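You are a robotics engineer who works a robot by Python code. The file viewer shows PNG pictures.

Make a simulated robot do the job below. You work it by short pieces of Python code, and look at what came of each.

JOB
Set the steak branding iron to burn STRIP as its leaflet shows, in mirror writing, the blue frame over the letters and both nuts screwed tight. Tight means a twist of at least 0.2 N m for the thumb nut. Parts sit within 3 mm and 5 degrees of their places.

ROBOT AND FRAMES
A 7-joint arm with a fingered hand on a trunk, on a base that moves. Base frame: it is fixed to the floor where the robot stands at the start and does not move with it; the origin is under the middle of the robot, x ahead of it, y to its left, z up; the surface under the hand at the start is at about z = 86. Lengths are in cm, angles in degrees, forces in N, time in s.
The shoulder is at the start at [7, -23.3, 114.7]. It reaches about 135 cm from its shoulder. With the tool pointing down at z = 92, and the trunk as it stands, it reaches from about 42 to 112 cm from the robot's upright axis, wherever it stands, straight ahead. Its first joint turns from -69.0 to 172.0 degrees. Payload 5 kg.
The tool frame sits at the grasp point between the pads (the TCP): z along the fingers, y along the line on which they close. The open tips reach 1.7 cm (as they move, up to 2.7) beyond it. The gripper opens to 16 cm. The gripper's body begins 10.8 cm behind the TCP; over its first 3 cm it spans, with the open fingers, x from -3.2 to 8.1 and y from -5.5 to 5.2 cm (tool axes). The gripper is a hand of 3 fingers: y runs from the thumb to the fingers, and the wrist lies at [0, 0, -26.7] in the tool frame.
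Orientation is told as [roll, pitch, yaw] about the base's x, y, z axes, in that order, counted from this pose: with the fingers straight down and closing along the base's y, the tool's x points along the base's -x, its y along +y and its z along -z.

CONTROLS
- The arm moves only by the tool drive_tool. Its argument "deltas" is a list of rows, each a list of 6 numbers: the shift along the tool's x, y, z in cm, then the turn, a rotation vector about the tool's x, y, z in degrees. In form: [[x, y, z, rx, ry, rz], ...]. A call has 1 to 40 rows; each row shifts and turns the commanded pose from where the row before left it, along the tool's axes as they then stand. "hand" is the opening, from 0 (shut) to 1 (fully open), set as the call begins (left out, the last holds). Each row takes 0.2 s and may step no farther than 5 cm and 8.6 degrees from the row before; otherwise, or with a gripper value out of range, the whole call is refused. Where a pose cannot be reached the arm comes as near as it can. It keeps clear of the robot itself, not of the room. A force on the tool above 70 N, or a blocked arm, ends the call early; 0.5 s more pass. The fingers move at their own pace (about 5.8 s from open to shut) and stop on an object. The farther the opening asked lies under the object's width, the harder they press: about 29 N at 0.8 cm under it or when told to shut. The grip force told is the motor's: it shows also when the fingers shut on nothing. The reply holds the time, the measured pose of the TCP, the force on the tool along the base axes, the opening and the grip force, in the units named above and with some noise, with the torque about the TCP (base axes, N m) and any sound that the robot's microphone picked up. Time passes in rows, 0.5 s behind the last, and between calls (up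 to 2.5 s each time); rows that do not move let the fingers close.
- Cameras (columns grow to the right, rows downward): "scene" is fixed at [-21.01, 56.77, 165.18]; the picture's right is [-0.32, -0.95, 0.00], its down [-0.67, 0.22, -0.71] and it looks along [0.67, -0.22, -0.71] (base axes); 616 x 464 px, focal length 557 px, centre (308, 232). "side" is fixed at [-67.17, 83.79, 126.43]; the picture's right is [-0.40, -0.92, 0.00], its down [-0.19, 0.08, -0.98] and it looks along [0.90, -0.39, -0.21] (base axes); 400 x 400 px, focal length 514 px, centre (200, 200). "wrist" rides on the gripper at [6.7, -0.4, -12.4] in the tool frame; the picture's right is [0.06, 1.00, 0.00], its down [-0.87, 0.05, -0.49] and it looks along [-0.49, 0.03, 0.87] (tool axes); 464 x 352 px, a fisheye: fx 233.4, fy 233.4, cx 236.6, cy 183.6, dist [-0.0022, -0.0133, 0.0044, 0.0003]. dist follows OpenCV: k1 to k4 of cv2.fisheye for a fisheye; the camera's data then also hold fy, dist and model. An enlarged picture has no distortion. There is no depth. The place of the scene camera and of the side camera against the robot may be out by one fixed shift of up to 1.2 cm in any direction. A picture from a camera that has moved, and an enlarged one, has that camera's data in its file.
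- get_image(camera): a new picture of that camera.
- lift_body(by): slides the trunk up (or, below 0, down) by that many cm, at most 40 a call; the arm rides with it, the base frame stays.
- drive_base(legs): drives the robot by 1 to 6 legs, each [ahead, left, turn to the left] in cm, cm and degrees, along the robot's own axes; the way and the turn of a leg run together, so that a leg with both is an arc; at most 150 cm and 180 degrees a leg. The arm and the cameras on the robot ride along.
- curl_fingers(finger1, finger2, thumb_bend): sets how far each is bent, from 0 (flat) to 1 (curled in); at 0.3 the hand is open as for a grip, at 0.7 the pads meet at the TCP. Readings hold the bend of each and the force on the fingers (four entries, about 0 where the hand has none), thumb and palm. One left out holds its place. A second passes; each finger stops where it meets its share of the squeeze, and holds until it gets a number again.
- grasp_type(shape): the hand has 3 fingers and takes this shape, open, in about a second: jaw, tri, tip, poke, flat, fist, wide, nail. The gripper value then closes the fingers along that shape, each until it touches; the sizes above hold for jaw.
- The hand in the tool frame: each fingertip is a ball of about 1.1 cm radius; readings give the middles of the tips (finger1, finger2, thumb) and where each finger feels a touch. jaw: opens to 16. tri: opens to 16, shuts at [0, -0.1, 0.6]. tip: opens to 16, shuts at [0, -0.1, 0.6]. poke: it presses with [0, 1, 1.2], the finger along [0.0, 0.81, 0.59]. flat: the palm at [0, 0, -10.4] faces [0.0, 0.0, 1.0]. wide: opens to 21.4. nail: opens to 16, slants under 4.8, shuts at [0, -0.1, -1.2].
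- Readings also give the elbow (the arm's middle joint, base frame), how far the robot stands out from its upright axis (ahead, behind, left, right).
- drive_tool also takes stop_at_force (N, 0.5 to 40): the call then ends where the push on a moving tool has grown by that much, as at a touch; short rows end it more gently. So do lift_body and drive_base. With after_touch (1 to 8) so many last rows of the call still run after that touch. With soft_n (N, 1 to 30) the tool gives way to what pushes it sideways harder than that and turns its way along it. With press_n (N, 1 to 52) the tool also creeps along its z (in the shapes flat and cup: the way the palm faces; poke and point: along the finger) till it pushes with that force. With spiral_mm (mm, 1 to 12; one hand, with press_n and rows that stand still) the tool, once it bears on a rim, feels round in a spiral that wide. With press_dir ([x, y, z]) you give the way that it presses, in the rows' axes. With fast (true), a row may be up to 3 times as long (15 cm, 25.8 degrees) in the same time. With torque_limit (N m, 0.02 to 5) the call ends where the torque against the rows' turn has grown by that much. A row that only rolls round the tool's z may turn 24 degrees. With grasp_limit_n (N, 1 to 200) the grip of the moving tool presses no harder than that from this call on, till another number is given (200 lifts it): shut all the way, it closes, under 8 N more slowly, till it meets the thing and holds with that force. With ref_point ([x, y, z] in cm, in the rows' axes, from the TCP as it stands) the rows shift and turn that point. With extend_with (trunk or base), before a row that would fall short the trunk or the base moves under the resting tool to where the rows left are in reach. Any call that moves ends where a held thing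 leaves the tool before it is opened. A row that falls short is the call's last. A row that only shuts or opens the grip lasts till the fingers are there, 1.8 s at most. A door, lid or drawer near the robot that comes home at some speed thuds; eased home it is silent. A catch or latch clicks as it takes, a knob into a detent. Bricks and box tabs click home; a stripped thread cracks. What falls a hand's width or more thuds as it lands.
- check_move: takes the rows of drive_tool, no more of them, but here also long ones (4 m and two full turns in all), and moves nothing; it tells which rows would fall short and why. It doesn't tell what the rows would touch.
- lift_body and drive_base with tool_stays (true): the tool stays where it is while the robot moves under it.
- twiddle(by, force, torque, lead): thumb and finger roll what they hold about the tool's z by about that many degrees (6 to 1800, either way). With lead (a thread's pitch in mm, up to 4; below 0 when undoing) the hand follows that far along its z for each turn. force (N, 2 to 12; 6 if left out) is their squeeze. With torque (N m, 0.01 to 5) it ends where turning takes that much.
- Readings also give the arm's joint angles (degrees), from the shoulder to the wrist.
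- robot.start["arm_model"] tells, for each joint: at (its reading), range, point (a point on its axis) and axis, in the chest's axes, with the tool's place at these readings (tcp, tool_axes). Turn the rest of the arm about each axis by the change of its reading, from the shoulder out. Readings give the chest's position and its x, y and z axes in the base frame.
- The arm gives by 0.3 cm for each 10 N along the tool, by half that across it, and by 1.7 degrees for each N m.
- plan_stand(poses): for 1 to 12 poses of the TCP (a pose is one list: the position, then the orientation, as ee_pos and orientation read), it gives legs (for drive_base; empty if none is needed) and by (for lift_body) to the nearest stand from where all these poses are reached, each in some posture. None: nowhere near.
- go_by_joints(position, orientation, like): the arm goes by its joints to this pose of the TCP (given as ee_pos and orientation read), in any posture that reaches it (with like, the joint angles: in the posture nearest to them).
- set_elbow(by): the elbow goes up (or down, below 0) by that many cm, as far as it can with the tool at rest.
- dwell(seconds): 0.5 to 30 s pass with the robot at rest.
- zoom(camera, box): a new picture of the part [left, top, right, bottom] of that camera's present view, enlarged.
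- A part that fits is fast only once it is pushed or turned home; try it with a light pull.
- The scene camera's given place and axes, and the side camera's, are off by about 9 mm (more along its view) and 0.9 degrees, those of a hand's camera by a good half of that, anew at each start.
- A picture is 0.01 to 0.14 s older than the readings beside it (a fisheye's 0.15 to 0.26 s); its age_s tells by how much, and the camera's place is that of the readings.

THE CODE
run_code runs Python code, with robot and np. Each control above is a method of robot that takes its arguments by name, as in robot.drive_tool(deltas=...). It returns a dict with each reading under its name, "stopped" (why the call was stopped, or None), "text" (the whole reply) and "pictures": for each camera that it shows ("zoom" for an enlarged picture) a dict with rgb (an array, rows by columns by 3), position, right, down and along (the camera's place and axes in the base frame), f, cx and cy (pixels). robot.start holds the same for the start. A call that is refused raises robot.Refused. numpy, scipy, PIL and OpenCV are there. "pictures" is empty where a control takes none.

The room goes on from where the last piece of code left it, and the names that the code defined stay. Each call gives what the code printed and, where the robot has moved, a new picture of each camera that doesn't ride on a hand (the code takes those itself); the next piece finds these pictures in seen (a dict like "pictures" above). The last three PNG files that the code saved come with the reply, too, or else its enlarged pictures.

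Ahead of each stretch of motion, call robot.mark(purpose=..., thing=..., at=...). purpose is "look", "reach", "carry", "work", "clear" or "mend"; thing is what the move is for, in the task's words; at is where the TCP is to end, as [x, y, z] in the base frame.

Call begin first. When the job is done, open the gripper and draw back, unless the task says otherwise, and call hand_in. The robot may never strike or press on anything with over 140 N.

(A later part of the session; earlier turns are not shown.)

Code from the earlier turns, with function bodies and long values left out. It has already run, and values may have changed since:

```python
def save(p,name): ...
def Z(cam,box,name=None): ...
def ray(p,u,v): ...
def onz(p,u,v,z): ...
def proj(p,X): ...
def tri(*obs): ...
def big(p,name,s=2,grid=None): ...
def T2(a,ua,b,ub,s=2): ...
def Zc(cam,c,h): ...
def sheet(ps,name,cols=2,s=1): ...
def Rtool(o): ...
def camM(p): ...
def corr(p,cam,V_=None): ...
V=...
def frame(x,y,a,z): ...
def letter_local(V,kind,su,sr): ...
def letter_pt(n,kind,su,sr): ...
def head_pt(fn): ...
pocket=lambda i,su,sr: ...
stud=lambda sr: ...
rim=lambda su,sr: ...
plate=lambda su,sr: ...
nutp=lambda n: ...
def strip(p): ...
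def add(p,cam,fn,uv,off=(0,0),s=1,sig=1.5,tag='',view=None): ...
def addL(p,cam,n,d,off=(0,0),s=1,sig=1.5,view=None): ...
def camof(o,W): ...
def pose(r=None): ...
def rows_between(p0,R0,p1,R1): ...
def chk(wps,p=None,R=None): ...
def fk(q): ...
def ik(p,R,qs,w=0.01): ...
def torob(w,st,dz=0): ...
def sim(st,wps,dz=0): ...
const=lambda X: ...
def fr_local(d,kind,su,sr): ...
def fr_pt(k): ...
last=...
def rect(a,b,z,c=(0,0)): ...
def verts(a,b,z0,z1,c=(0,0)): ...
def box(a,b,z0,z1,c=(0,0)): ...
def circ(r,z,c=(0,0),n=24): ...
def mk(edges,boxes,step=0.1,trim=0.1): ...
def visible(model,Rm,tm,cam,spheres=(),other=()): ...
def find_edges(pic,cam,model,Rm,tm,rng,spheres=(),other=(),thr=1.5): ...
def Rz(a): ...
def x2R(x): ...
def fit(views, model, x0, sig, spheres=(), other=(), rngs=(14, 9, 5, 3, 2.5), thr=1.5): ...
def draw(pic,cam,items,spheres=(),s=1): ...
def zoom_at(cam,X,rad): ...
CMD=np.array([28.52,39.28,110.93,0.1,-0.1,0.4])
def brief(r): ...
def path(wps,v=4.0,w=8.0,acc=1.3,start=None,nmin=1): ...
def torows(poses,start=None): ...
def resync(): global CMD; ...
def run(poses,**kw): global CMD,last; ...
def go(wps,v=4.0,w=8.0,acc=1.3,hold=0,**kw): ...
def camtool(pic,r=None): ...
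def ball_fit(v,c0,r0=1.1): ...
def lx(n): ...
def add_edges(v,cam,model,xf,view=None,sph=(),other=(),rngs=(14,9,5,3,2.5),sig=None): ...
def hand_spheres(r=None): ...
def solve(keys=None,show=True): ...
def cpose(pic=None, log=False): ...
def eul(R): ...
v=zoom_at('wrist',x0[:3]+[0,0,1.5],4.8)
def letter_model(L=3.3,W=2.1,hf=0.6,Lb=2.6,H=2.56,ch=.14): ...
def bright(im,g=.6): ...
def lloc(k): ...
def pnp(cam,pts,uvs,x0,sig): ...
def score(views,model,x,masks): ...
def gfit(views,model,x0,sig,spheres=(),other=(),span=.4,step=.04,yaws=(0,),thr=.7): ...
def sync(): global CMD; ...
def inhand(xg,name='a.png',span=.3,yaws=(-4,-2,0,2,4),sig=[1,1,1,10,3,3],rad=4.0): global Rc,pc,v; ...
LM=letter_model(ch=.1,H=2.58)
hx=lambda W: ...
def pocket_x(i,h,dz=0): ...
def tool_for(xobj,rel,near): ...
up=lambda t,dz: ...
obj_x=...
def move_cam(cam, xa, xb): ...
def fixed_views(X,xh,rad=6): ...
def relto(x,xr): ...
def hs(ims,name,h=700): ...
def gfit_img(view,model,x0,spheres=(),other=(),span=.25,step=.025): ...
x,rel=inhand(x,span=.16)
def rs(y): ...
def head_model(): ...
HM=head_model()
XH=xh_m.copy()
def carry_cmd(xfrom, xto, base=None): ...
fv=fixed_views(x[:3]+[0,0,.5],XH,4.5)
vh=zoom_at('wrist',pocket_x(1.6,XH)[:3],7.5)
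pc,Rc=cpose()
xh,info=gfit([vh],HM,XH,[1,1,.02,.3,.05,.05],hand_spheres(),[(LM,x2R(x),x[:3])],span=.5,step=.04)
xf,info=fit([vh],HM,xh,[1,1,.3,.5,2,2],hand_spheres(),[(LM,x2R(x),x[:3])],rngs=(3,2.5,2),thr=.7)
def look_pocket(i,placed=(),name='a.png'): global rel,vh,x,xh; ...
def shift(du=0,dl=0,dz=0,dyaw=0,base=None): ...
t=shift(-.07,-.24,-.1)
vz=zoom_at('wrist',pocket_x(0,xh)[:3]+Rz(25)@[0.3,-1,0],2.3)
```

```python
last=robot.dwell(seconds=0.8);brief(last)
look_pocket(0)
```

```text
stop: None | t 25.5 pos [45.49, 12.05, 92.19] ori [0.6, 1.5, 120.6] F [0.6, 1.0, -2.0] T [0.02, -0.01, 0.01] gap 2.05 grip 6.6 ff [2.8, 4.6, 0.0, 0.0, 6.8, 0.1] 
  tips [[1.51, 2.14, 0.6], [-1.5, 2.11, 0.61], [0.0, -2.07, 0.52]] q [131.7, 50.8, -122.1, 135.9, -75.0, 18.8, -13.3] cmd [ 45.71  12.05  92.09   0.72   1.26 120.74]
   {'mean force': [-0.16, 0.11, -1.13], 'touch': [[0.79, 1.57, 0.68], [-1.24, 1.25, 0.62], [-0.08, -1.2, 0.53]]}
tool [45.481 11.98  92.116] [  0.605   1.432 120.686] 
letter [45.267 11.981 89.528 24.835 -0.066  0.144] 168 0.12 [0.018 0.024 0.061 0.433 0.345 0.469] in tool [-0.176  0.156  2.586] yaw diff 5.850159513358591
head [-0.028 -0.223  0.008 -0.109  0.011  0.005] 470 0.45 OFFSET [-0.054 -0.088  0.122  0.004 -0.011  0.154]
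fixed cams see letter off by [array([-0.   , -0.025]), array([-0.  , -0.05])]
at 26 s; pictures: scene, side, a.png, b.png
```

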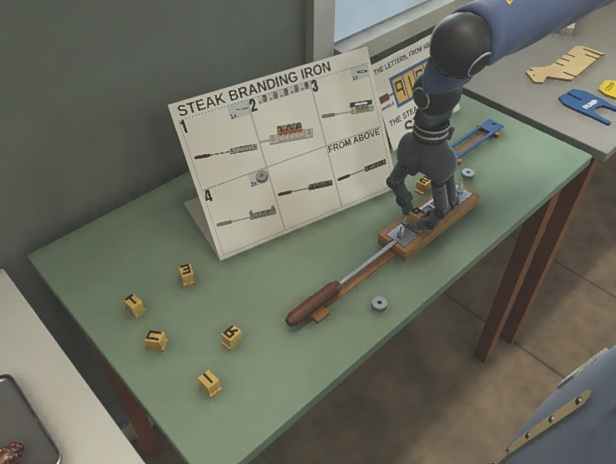

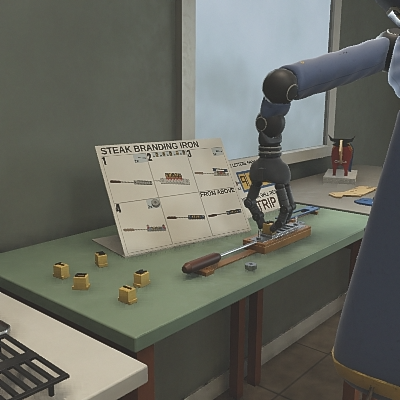

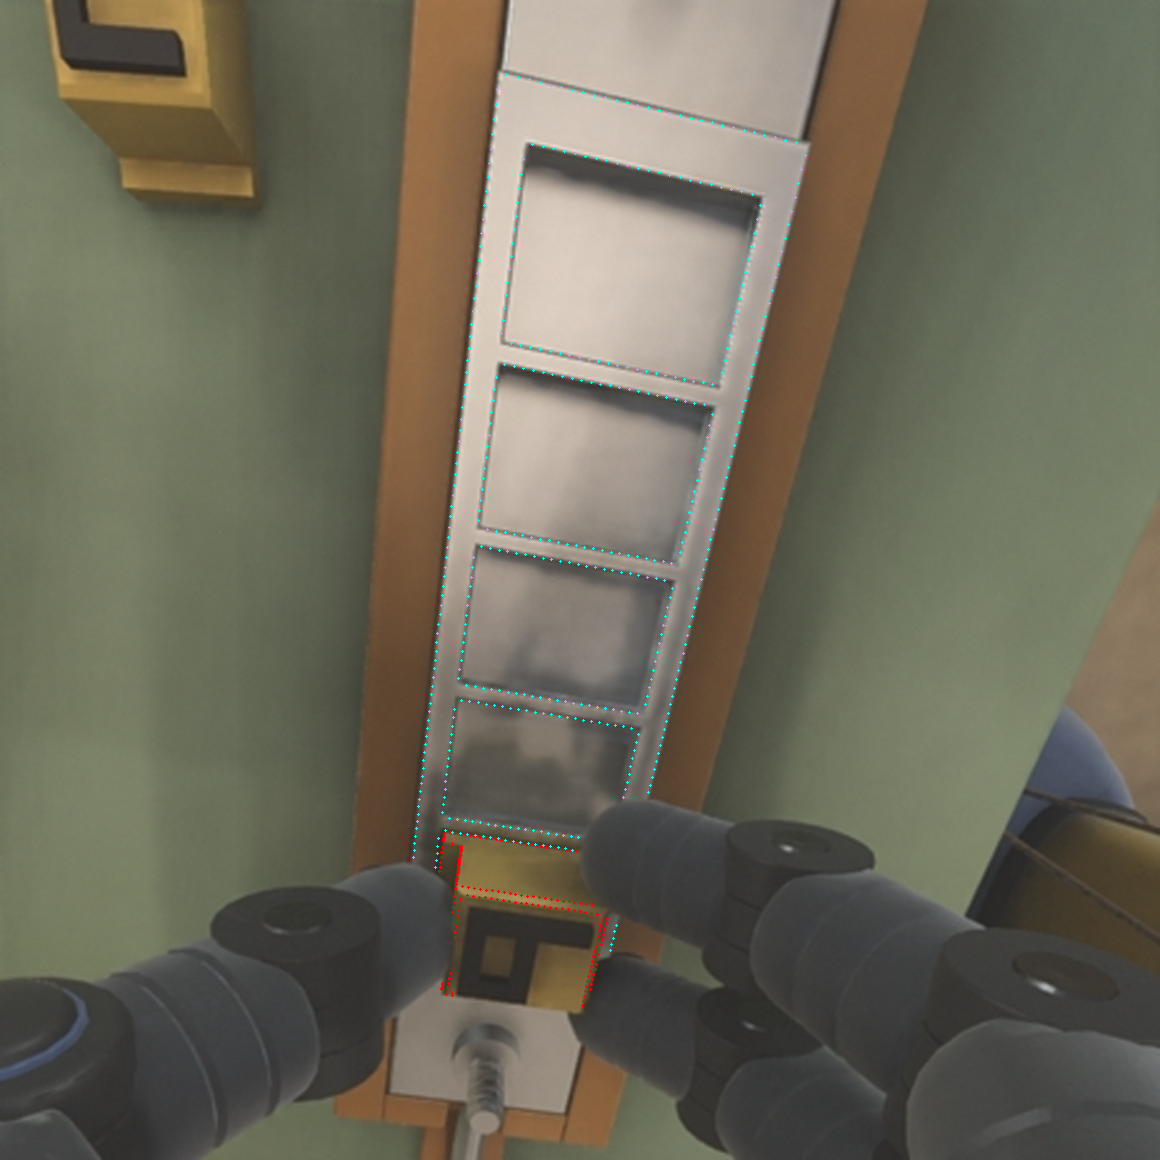

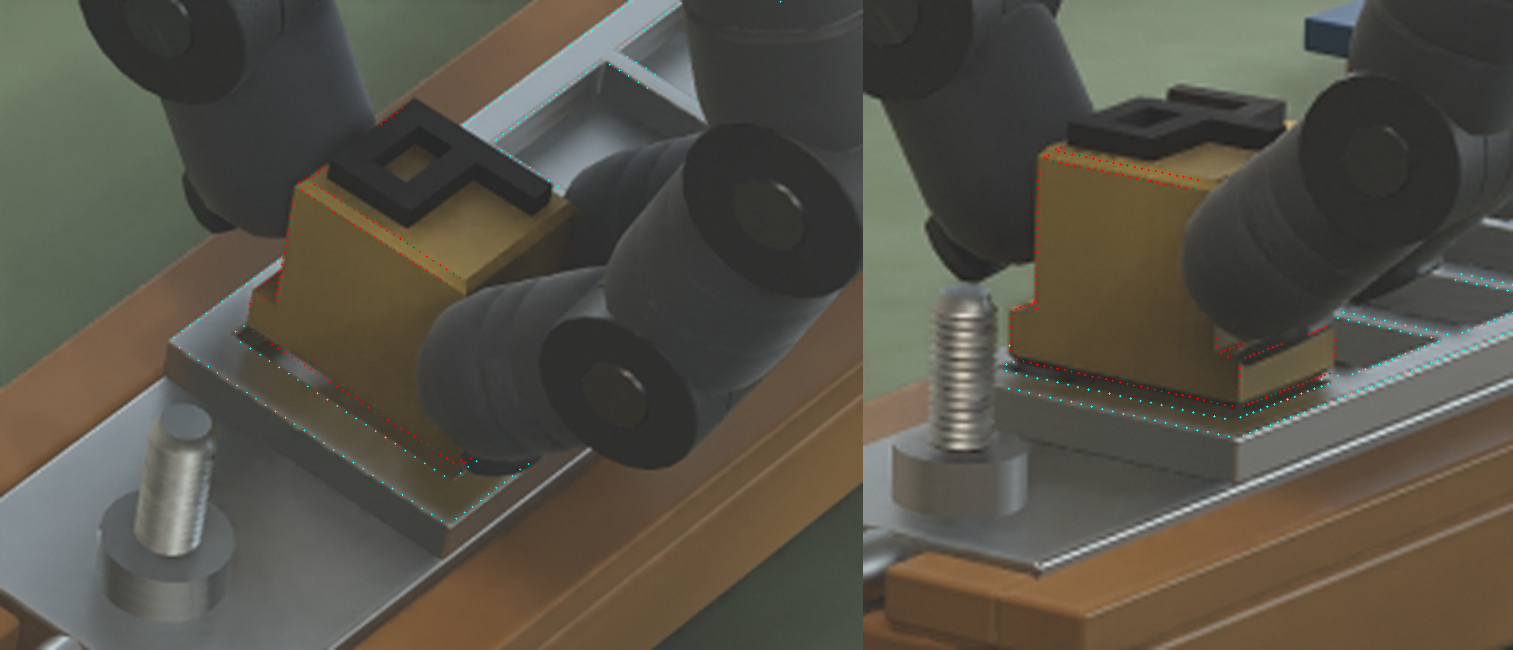

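```python
t=shift(.05,.09,0)
run([t,up(t,-.15),up(t,-.35),up(t,-.55),up(t,-.7),up(t,-.7),up(t,-.7),up(t,-.7)],stop_at_force=4)
look_pocket(0)
```

```text
stop: None | t 27.3 pos [45.64, 12.2, 91.37] ori [0.6, 1.5, 120.6] F [-1.8, 0.0, -0.4] T [0.0, 0.0, 0.01] gap 2.1 grip 6.7 ff [3.0, 5.0, 0.0, 0.0, 6.1, 0.1] 
  tips [[1.51, 2.14, 0.6], [-1.5, 2.11, 0.61], [0.0, -2.07, 0.52]] q [131.0, 50.7, -122.2, 135.8, -74.7, 18.1, -13.3] cmd [ 45.71  12.15  91.39   0.72   1.26 120.74]
   {'mean force': [-1.02, -0.53, -0.47], 'touch': [[0.83, 1.45, 0.58], [-1.3, 1.29, 0.6], [-0.12, -1.16, 0.51]], "joints allow a turn about the tool's z of": [180.0, -160.0]}
tool [45.502 12.136 91.531] [  0.646   1.351 120.716] 
letter [45.28  12.066 88.978 24.917 -1.165 -0.244] 193 0.17 [0.019 0.023 0.055 0.398 0.359 0.477] in tool [-0.113  0.198  2.553] yaw diff 5.79880648861041
head [-0.066 -0.119  0.024 -0.06  -0.     0.006] 438 0.41 OFFSET [ 0.036 -0.12  -0.443  0.037 -1.16   0.263]
fixed cams see letter off by [array([-0.025,  0.025]), array([-0.  , -0.15])]
at 27 s; pictures: scene, side, a.png, b.png
```

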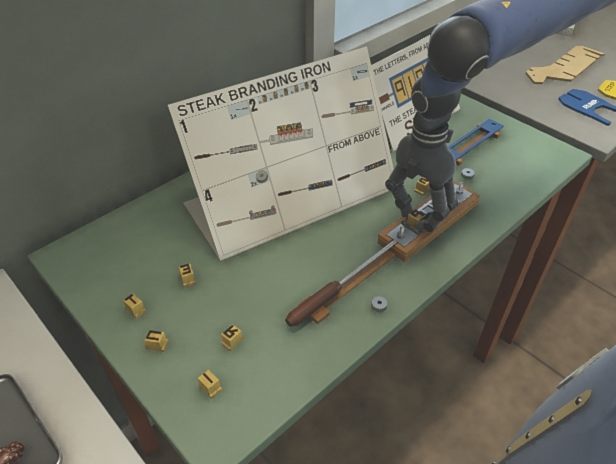

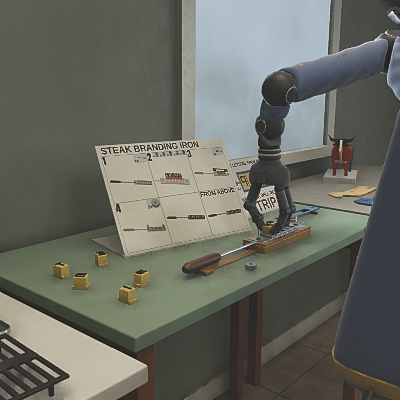

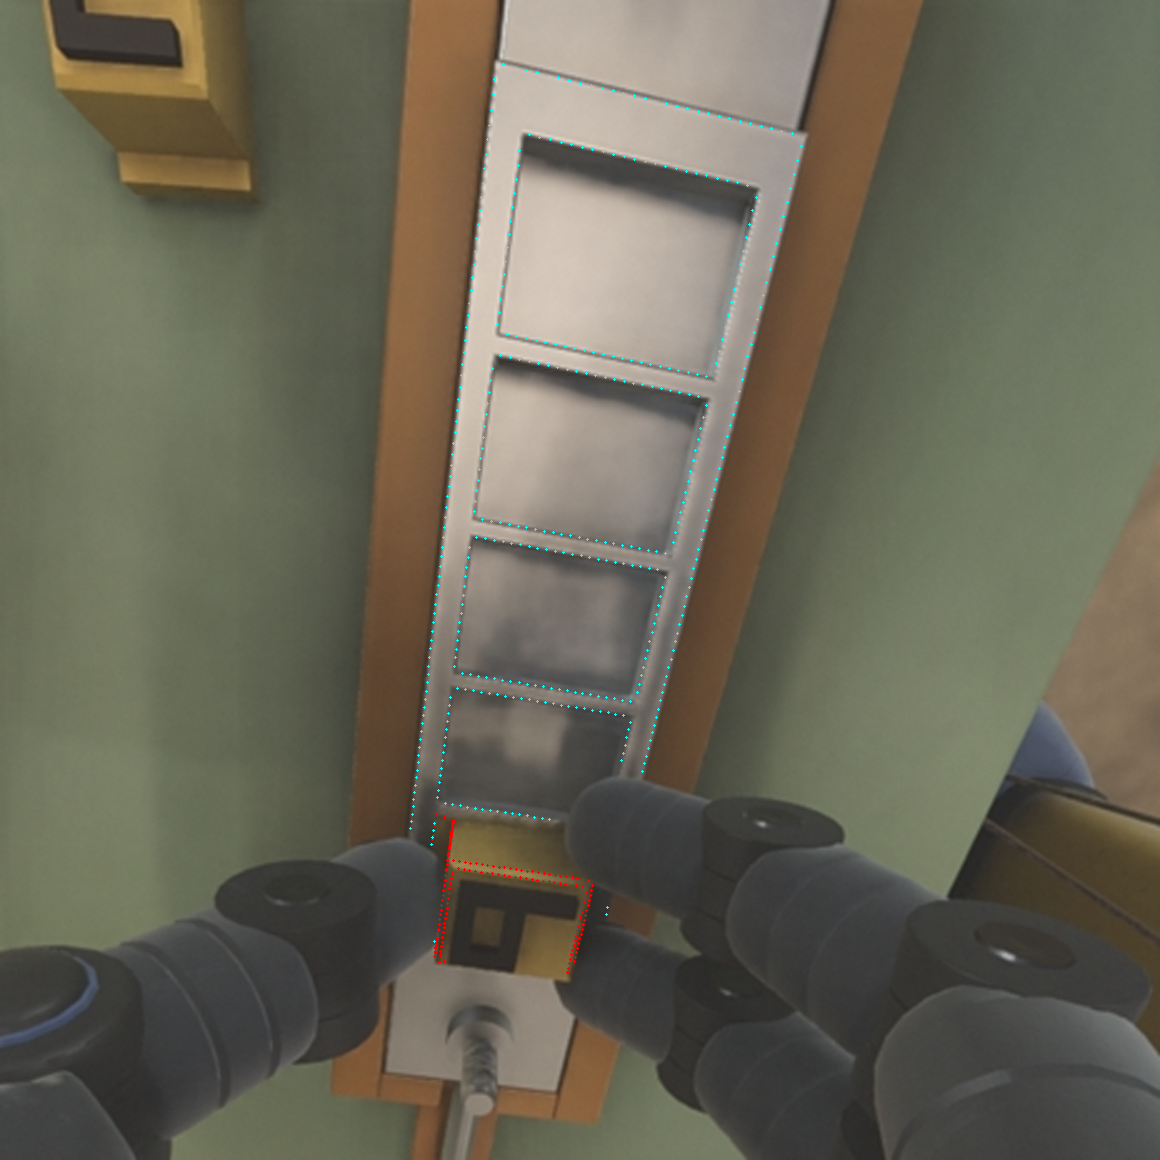

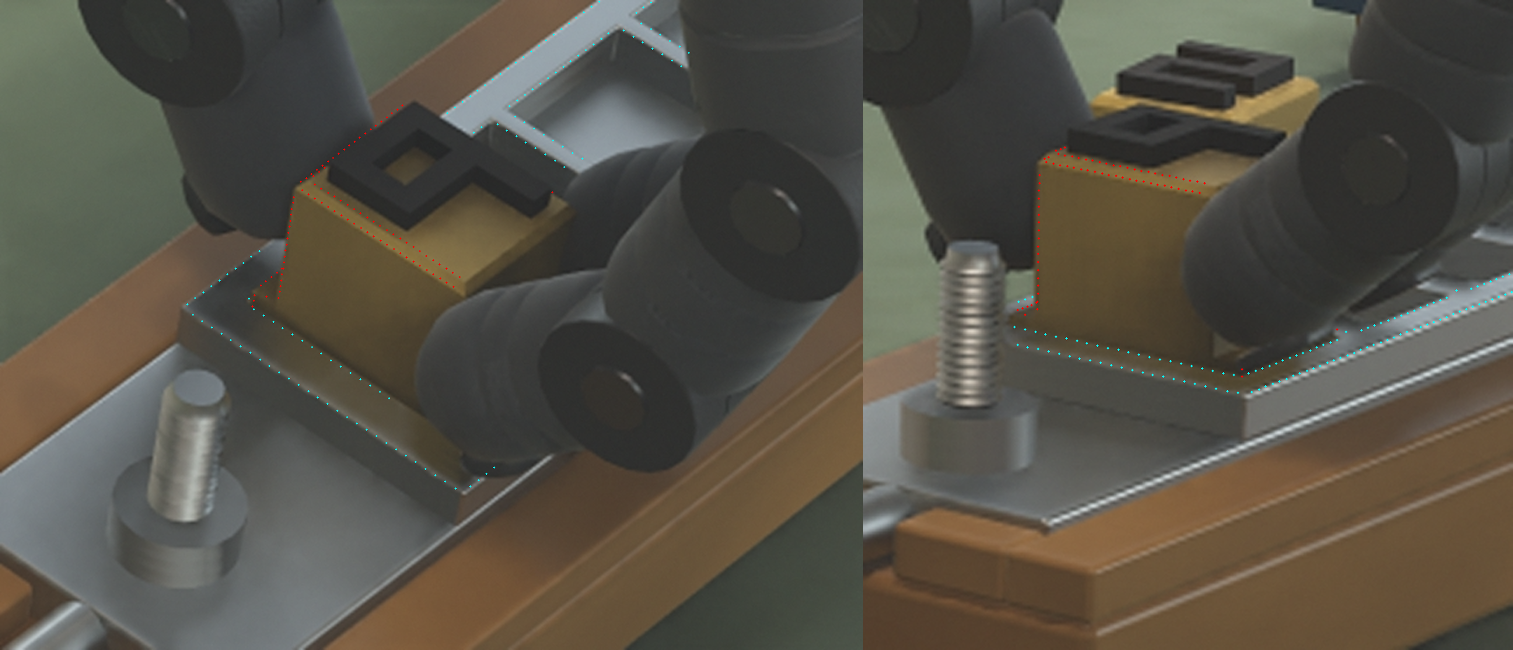

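```python
REL0=(np.array([-0.19,0.14,2.66]),(Rtool([0.6,1.43,120.69]).T@x2R([0,0,0,24.84,-.07,.14])))
PL0=CMD.copy()
def release(thing,h=4.2,gap=4.4):
    robot.mark(purpose='clear',thing=thing,at=[float(a) for a in up(CMD,h)[:3]])
    run([CMD]*2,hand=gap/16)
def look_letter(n,name='a.png',rad=4.5):
    global x,pc,Rc,v
    x0=lx(n)(V);pc,Rc=cpose(log=True);v=zoom_at('wrist',x0[:3]+[0,0,1.5],rad)
    x,info=gfit([v],LM,x0,[1,1,.05,10,.2,.2],hand_spheres(),span=.6,step=.05)
    print(n,x,'map diff',x-x0,info['n'],info['med'],'in tool',Rc.T@(x[:3]-pc),'tool',pc,eul(Rc))
    b=dict(v[0]);b['rgb']=bright(v[0]['rgb'],.9);sheet([draw(b,v[1],[(LM,x)],hand_spheres(),2)],name,1)
release('letter P')
robot.mark(purpose='reach',thing='letter I',at=[24.9,57.3,88.8])
hov=np.array([24.9,57.28,92.6,0,0,121.8])
go([up(CMD,3.2),up(CMD,5)+[-2.5,6,0,0,0,0],hov+[2,-4.5,2.3,0,0,0],hov],acc=1.0,hold=2)
look_letter('I')
fv=fixed_views(pocket_x(0,XH)[:3]+[0,0,.5],XH,4);hs([draw(*f,[(LM,pocket_x(0,XH,-.58)),(HM,XH)],(),2) for f in fv],'b.png',600)
```

```text
stop: None | t 28.7 pos [45.67, 12.2, 91.38] ori [0.6, 1.5, 120.6] F [-0.1, -1.2, -0.3] T [0.03, 0.01, 0.01] gap 4.34 grip 0.1 ff [0.1, 0.0, 0.0, 0.0, 0.0, 0.0] 
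  tips [[1.52, 3.23, 0.59], [-1.58, 3.2, 0.63], [-0.01, -3.43, 0.55]] q [131.0, 50.7, -122.2, 135.8, -74.8, 18.1, -13.3] cmd [ 45.71  12.15  91.39   0.72   1.26 120.74]
   {'mean force': [-0.1, -0.39, 0.3], "joints allow a turn about the tool's z of": [180.0, -160.0]}
stop: None | t 33.6 pos [24.79, 57.23, 92.52] ori [0.2, 0.2, 121.8] F [0.0, -0.5, -0.6] T [-0.01, -0.04, -0.03] gap 4.36 grip 0.1 ff [0.0, 0.0, 0.0, 0.0, 0.0, 0.0] 
  tips [[1.52, 3.23, 0.59], [-1.58, 3.2, 0.63], [-0.01, -3.43, 0.55]] q [121.6, -0.5, -105.8, 109.1, -64.4, 24.7, 16.5] cmd [ 24.9   57.28  92.6    0.     0.   121.8 ]
   {'mean force': [0.08, 0.08, 0.11], "joints allow a turn about the tool's z of": [160.0, -200.0]}
I [24.768 57.197 86.13  26.982  0.097  0.011] map diff [-0.129 -0.08  -0.049 -0.575  0.097  0.011] 268 0.36 in tool [-0.003 -0.02   6.373] tool [24.752 57.215 92.503] [  0.141   0.239 121.725]
at 34 s; pictures: scene, side, a.png, b.png
```

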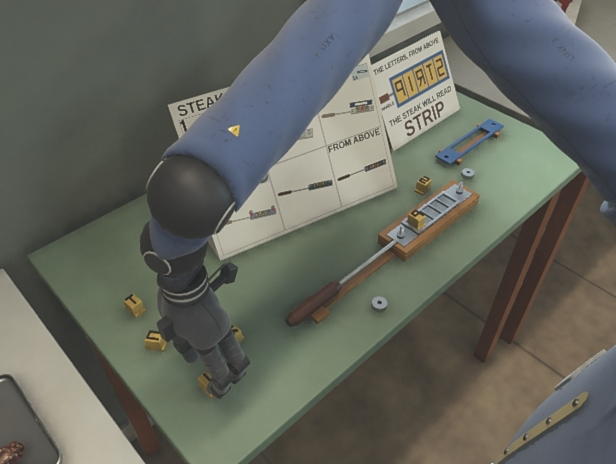

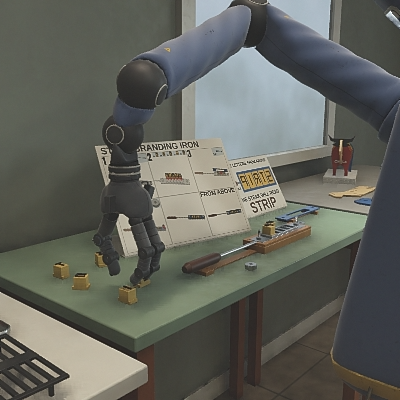

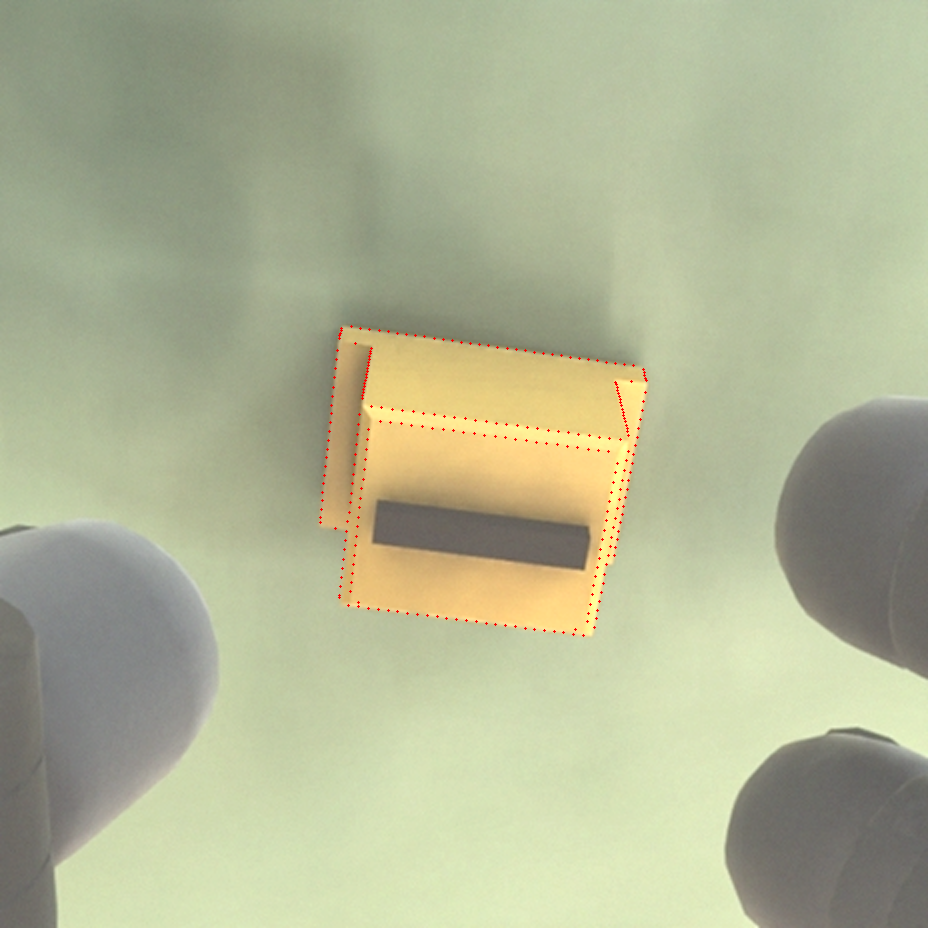

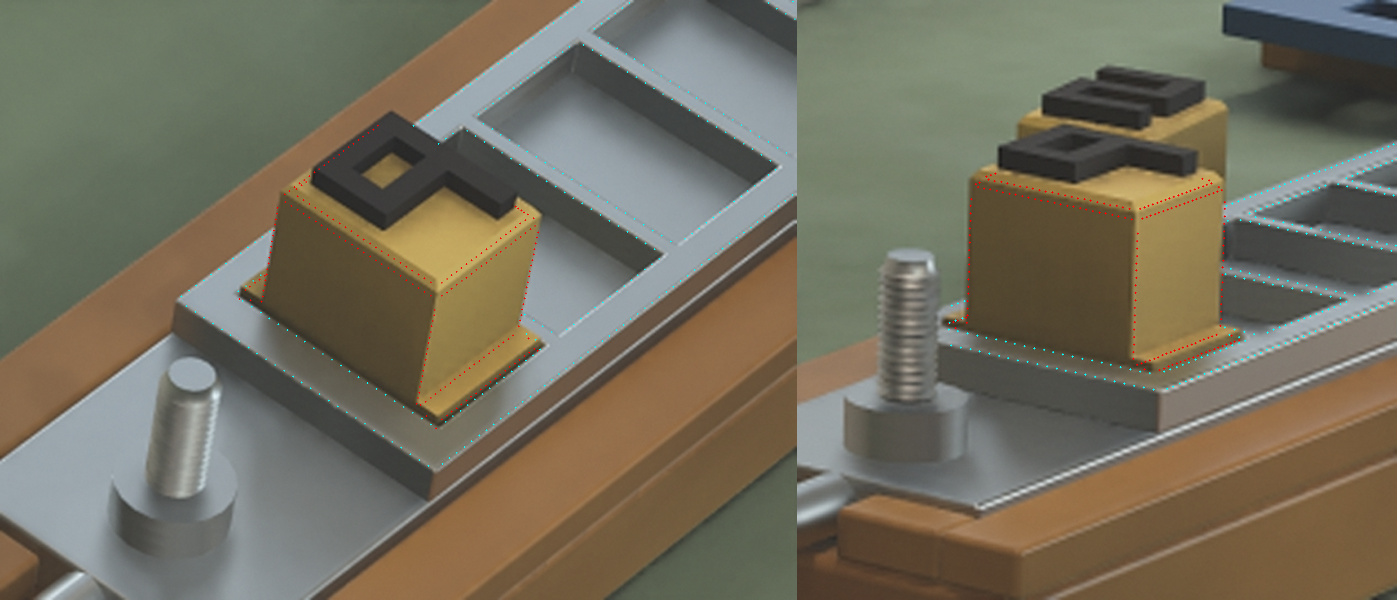

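```python
def grasp_cmd(x,relp=(-0.08,0.06,2.72),al=4.3):
    yaw=x[3]+90+al;yaw+=180*np.round((CMD[5]-yaw)/180);R=Rtool([0,0,yaw]);p=x[:3]-R@np.array(relp);o=eul(Rc)
    return np.r_[CMD[:3]+p-pc,CMD[3:5]-o[:2],CMD[5]+(yaw-o[2]+180)%360-180]
def pick(thing):
    global x,rel
    t=grasp_cmd(x);robot.mark(purpose='reach',thing=thing,at=[float(a) for a in t[:3]])
    go([up(t,2.4),t],v=1.3,acc=.7)
    if last['stopped']: return
    run([CMD]*6,hand=0,grasp_limit_n=7)
    x,rel=inhand(x,span=.4)
pick('letter I')
```

```text
stop: None | t 34.9 pos [24.99, 57.24, 88.78] ori [-0.1, -0.3, 121.2] F [-0.5, -0.5, 0.7] T [-0.01, -0.03, -0.01] gap 4.36 grip 0.1 ff [0.1, 0.1, 0.0, 0.1, 0.0, 0.0] 
  tips [[1.52, 3.23, 0.59], [-1.58, 3.2, 0.63], [-0.01, -3.43, 0.55]] q [118.9, -1.0, -107.3, 109.5, -63.5, 21.0, 17.4] cmd [ 25.01  57.22  88.95  -0.14  -0.24 121.36]
   {"joints allow a turn about the tool's z of": [160.0, -200.0]}
stop: None | t 37.3 pos [24.98, 57.24, 88.82] ori [-0.1, -0.4, 121.2] F [0.5, -1.1, -0.2] T [0.03, 0.03, 0.0] gap 1.92 grip 4.9 ff [1.9, 3.1, 0.0, 0.0, 4.6, 0.1] 
  tips [[1.47, 2.02, 0.64], [-1.47, 2.09, 0.72], [-0.05, -2.24, 0.49]] q [118.9, -0.9, -107.3, 109.6, -63.5, 21.0, 17.4] cmd [ 25.01  57.22  88.95  -0.14  -0.24 121.36]
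   {'mean force': [-0.01, -0.25, 0.11], 'touch': [[0.7, 1.54, 0.57], [-1.4, 1.38, 0.67], [-0.06, -1.21, 0.49]], "joints allow a turn about the tool's z of": [160.0, -200.0]}
tool [24.917 57.234 88.713] [ -0.063  -0.148 121.162] 
letter [24.681 57.328 85.921 24.774  0.209 -0.155] 179 0.14 [0.017 0.026 0.062 0.423 0.349 0.431] in tool [-0.195  0.157  2.793] yaw diff 6.38864707170552
at 37 s; pictures: scene, side, a.png
```

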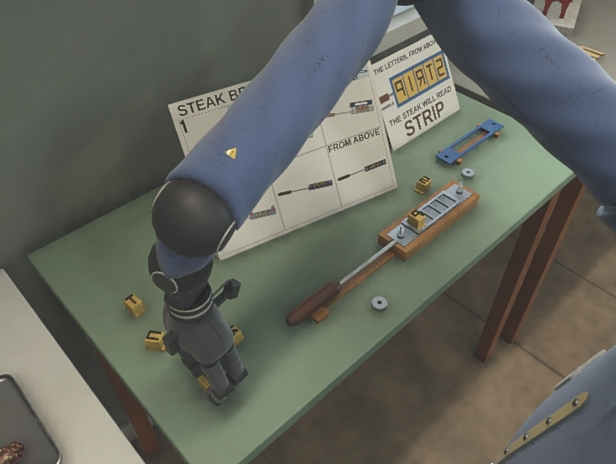

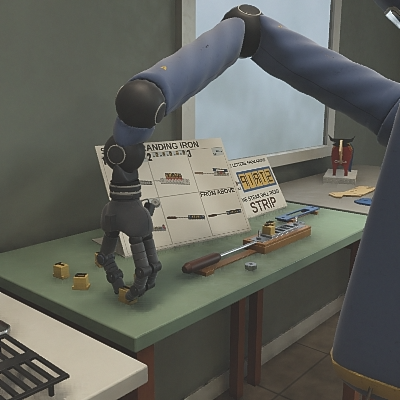

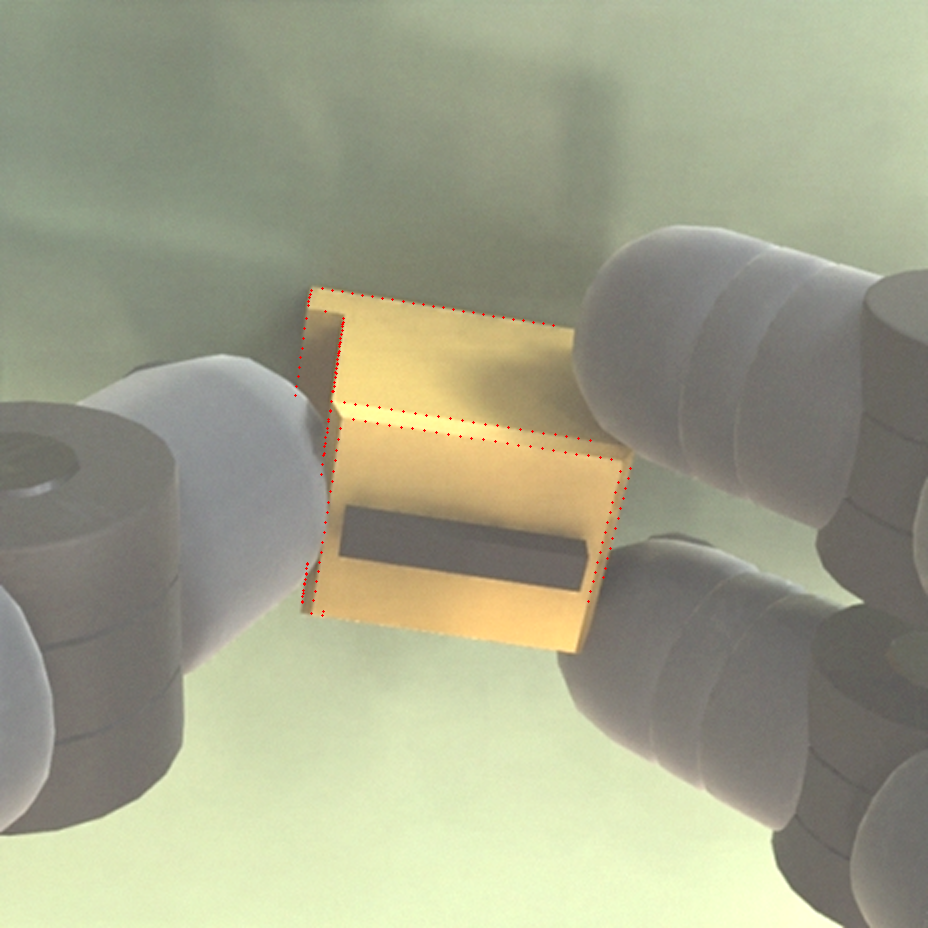

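```python
BIAS=PL0[:3]+Rtool(PL0[3:])@[-.18,.155,2.58]-pocket_x(0,XH,-.5)[:3];print(BIAS)
def carry(i,thing,mid,placed):
    xo=pocket_x(i,XH,0.7);xo[:3]+=Rz(XH[3])@[0,-.2,0]
    best=None
    for fl in (0,180):
        t=tool_for(xo+[0,0,0,fl,0,0],rel,121)
        if abs(t[5]-121)<30: best=t;print('flip',fl)
    t=best;t[:3]+=BIAS
    wp=[up(CMD,3.2)]+mid+[shift(0,1.5,3.9,base=t),shift(0,-.9,2.6,base=t),shift(0,-.5,1.0,base=t),t]
    ps=list(path(wp,v=4,acc=.8));ps+=[ps[-1]]*3
    r=robot.check_move(deltas=torows(ps));print(len(ps),r['text'].split('\n')[0])
    if 'every row' in r['text']:
        robot.mark(purpose='carry',thing=thing,at=[float(a) for a in up(t,-1.2)[:3]]);run(ps);look_pocket(i,placed)
carry(1,'letter I',[[28,50,96,0,0,121],[40,23,97.3,0,0,121]],[0])
```

```text
[ 0.288 -0.133 -0.087]
flip 0
23 every row is in reach
stop: None | t 42.0 pos [46.72, 9.44, 92.61] ori [-0.1, -0.1, 121.1] F [0.4, -0.1, -1.5] T [0.0, -0.03, -0.02] gap 1.72 grip 6.6 ff [0.6, 6.2, 0.0, 0.0, 6.1, 0.0] 
  tips [[1.46, 1.68, 0.71], [-1.47, 2.09, 0.72], [0.03, -2.0, 0.59]] q [135.8, 54.3, -126.4, 135.6, -74.1, 19.2, -17.9] cmd [ 46.87   9.63  92.8    0.18  -0.05 121.33]
   {'mean force': [0.08, 0.35, -1.31], 'touch': [[0.57, 1.42, 0.59], [-1.39, 1.24, 0.54], [-0.21, -1.08, 0.51]], "joints allow a turn about the tool's z of": [190.0, -150.0]}
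tool [46.643  9.394 92.663] [  0.057  -0.005 121.182] 
letter [46.319  9.415 89.873 20.86  -0.297 -0.166] 132 0.46 [0.023 0.043 0.095 0.727 0.636 0.548] in tool [-0.186  0.263  2.79 ] yaw diff 10.32219034201924
head [-0.124 -0.234  0.011 -0.006 -0.008  0.005] 363 0.47 OFFSET [-0.077 -0.346  0.465 -4.075 -0.331 -0.031]
fixed cams see letter off by [array([-0.05 ,  0.025]), array([-0.175,  0.1  ])]
at 42 s; pictures: scene, side, a.png, b.png
```

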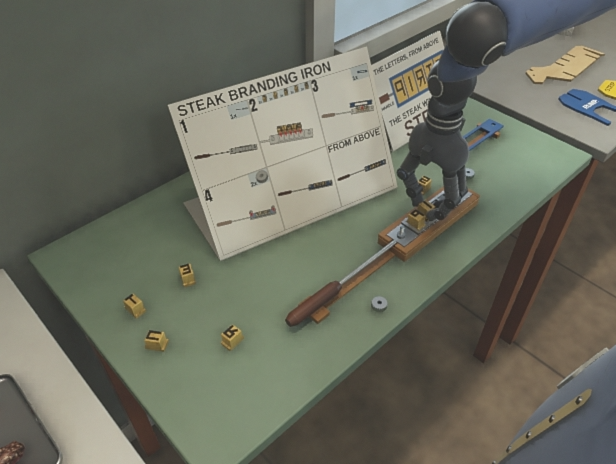

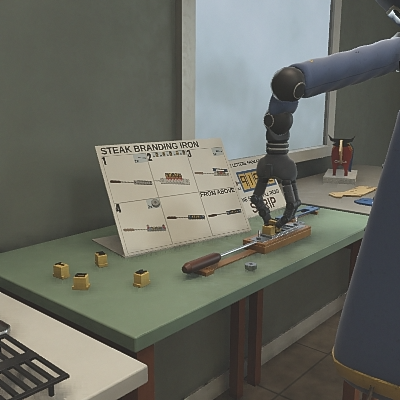

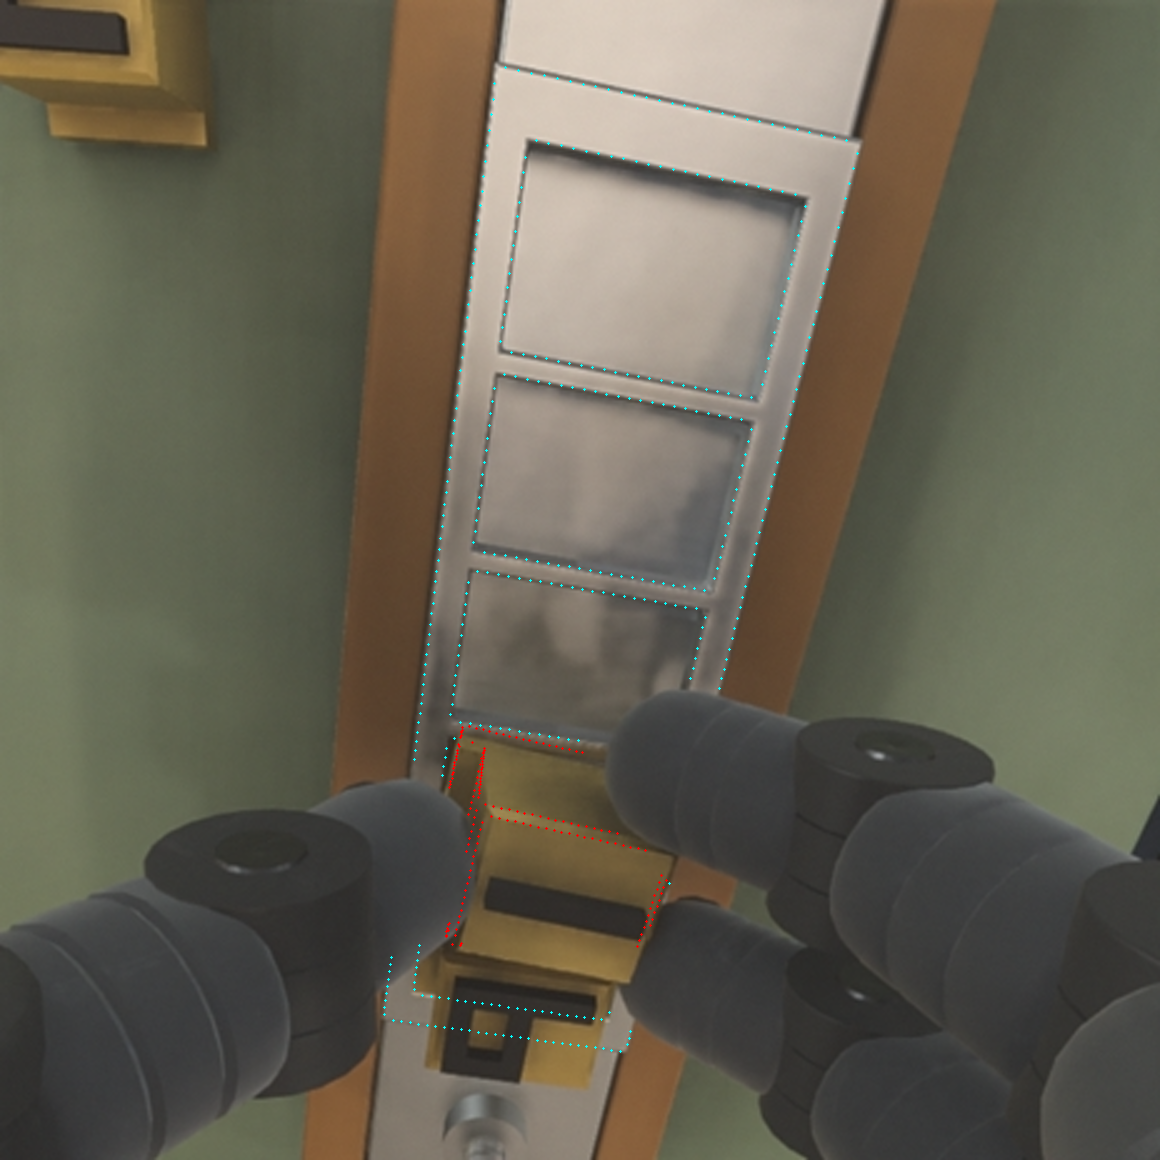

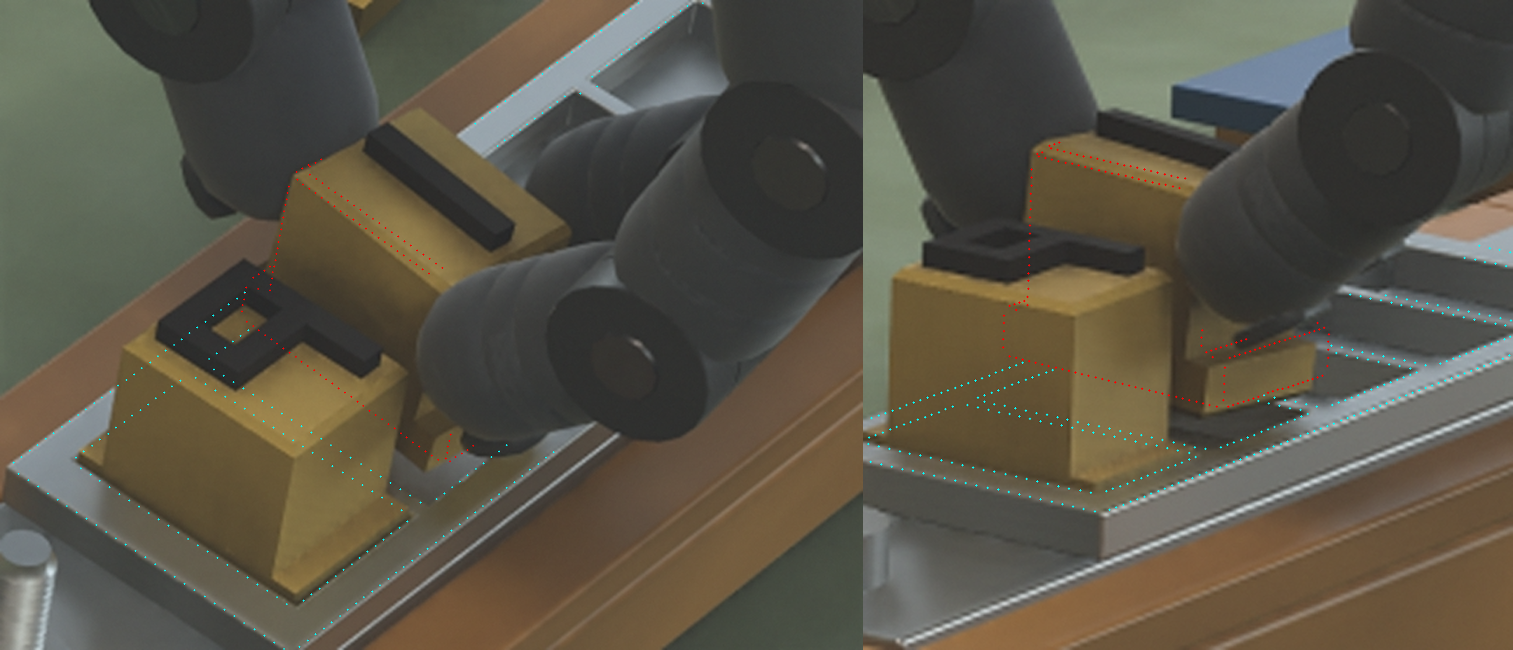

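```python
from scipy.optimize import minimize
rng_=np.random.default_rng(0)
def fit6(views,model,x0,spheres,other,sp=(.15,.15,.12,3,2.5,2.5),piv=(0,0,2.0),iters=14,pop=150):
    x0=np.array(x0,float);piv=np.array(piv,float)
    def tox(y): 
        x=x0+y;x[:3]+=x2R(x0)@piv-x2R(x)@piv;return x
    def getm(x):
        ms=[]
        for pic,cam in views:
            uv=proj(cam,model['P']@x2R(x).T+x[:3]);h,w=pic['rgb'].shape[:2]
            ms.append(visible(model,x2R(x),x[:3],cam['position'],spheres,other)&(uv[:,0]>8)&(uv[:,0]<w-8)&(uv[:,1]>8)&(uv[:,1]<h-8))
        return ms
    best=None
    for rep in range(3):
        m=np.zeros(6);C=np.diag(np.array(sp,float)**2)
        for it in range(iters):
            masks=getm(tox(m));Y=rng_.multivariate_normal(m,C,pop);S=np.array([score(views,model,tox(y),masks) for y in Y]);E=Y[np.argsort(-S)[:14]]
            C=.65*(E-m).T@(E-m)/len(E)*.8+.25*C;m=E.mean(0)
        x,info=fit(views,model,tox(m),[1,1,1,10,5,5],spheres,other,rngs=(4,3,3,2.5,2),thr=.7);s=score(views,model,x,getm(x))
        if best is None or s>best[0]: best=(s,x,info)
    return best[1],best[2]
def hand_spheres(r=None):
    r=r or last;p,R=pose(r);S=[]
    for j,t_ in enumerate(r['fingertips']):
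        a=np.radians(np.interp(abs(t_[1]),[1.1,3.2,9],[50,38,-5] if j<2 else [36,26,-5]))
        for h in np.arange(0,7,.5): S.append((p+R@(np.array(t_)+[0,np.sign(t_[1])*h*np.sin(a)*(1 if h<3.1 else .85),-h*np.cos(a)]),(1.03 if j<2 else 1.18) if h<1.9 else 1.65))
    return S
def look_pocket(i,placed=(),sp=(.15,.15,.12,3,2.5,2.5)):
    global x,rel,xh,vh,pc,Rc,v
    pc,Rc=cpose(log=True);x=obj_x(rel,pc,Rc);S=hand_spheres()
    v=zoom_at('wrist',x[:3]+[0,0,1.5],3.8);vh=zoom_at('wrist',pocket_x((i+3.2)/2,XH)[:3],7.5-.7*i)
    pl=lambda h:[(LM,x2R(h),pocket_x(j,h,-.5)[:3]) for j in placed]
    xh,info=gfit([vh],HM,XH,[1,1,.05,.3,.1,.1],S,[(LM,x2R(x),x[:3])]+pl(XH),span=.6,step=.04)
    print('head',relto(xh,XH),info['n'],info['med'])
    fv=fixed_views(x[:3]+[0,0,1],xh,4)
    x,info=fit6([v]+fv,LM,x,S,pl(xh)+[(HM,x2R(xh),xh[:3])],sp)
    rel=(Rc.T@(x[:3]-pc),Rc.T@x2R(x))
    print('letter',info['n'],info['med'],info['sd'],'in tool',rel[0],'yaw diff',(eul(Rc)[2]-x[3])%180-90,'\nOFFSET',relto(x,pocket_x(i,xh)))
    items=[(LM,x),(HM,xh)]+[(dict(LM,P=LM['P'][:1],T=LM['T'][:1]),pocket_x(j,xh,-.5)) for j in placed]
    b=dict(v[0]);b['rgb']=bright(v[0]['rgb'],.9)
    hs([draw(b,v[1],items,S,2),draw(*vh,items,S,2)],'a.png',800);hs([draw(*f,items,S,2) for f in fv],'b.png',650)
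look_pocket(1,[0],sp=(.15,.15,.15,3,4,4))
```

```text
head [-0.121 -0.233  0.019 -0.019 -0.005  0.006] 359 0.47
letter 421 0.64 [0.012 0.013 0.008 0.283 0.306 0.32 ] in tool [-0.365  0.169  2.813] yaw diff 12.452248128832636 
OFFSET [-0.    -0.159  0.43  -6.197  2.198 -3.306]
at 42 s; pictures: a.png, b.png
```

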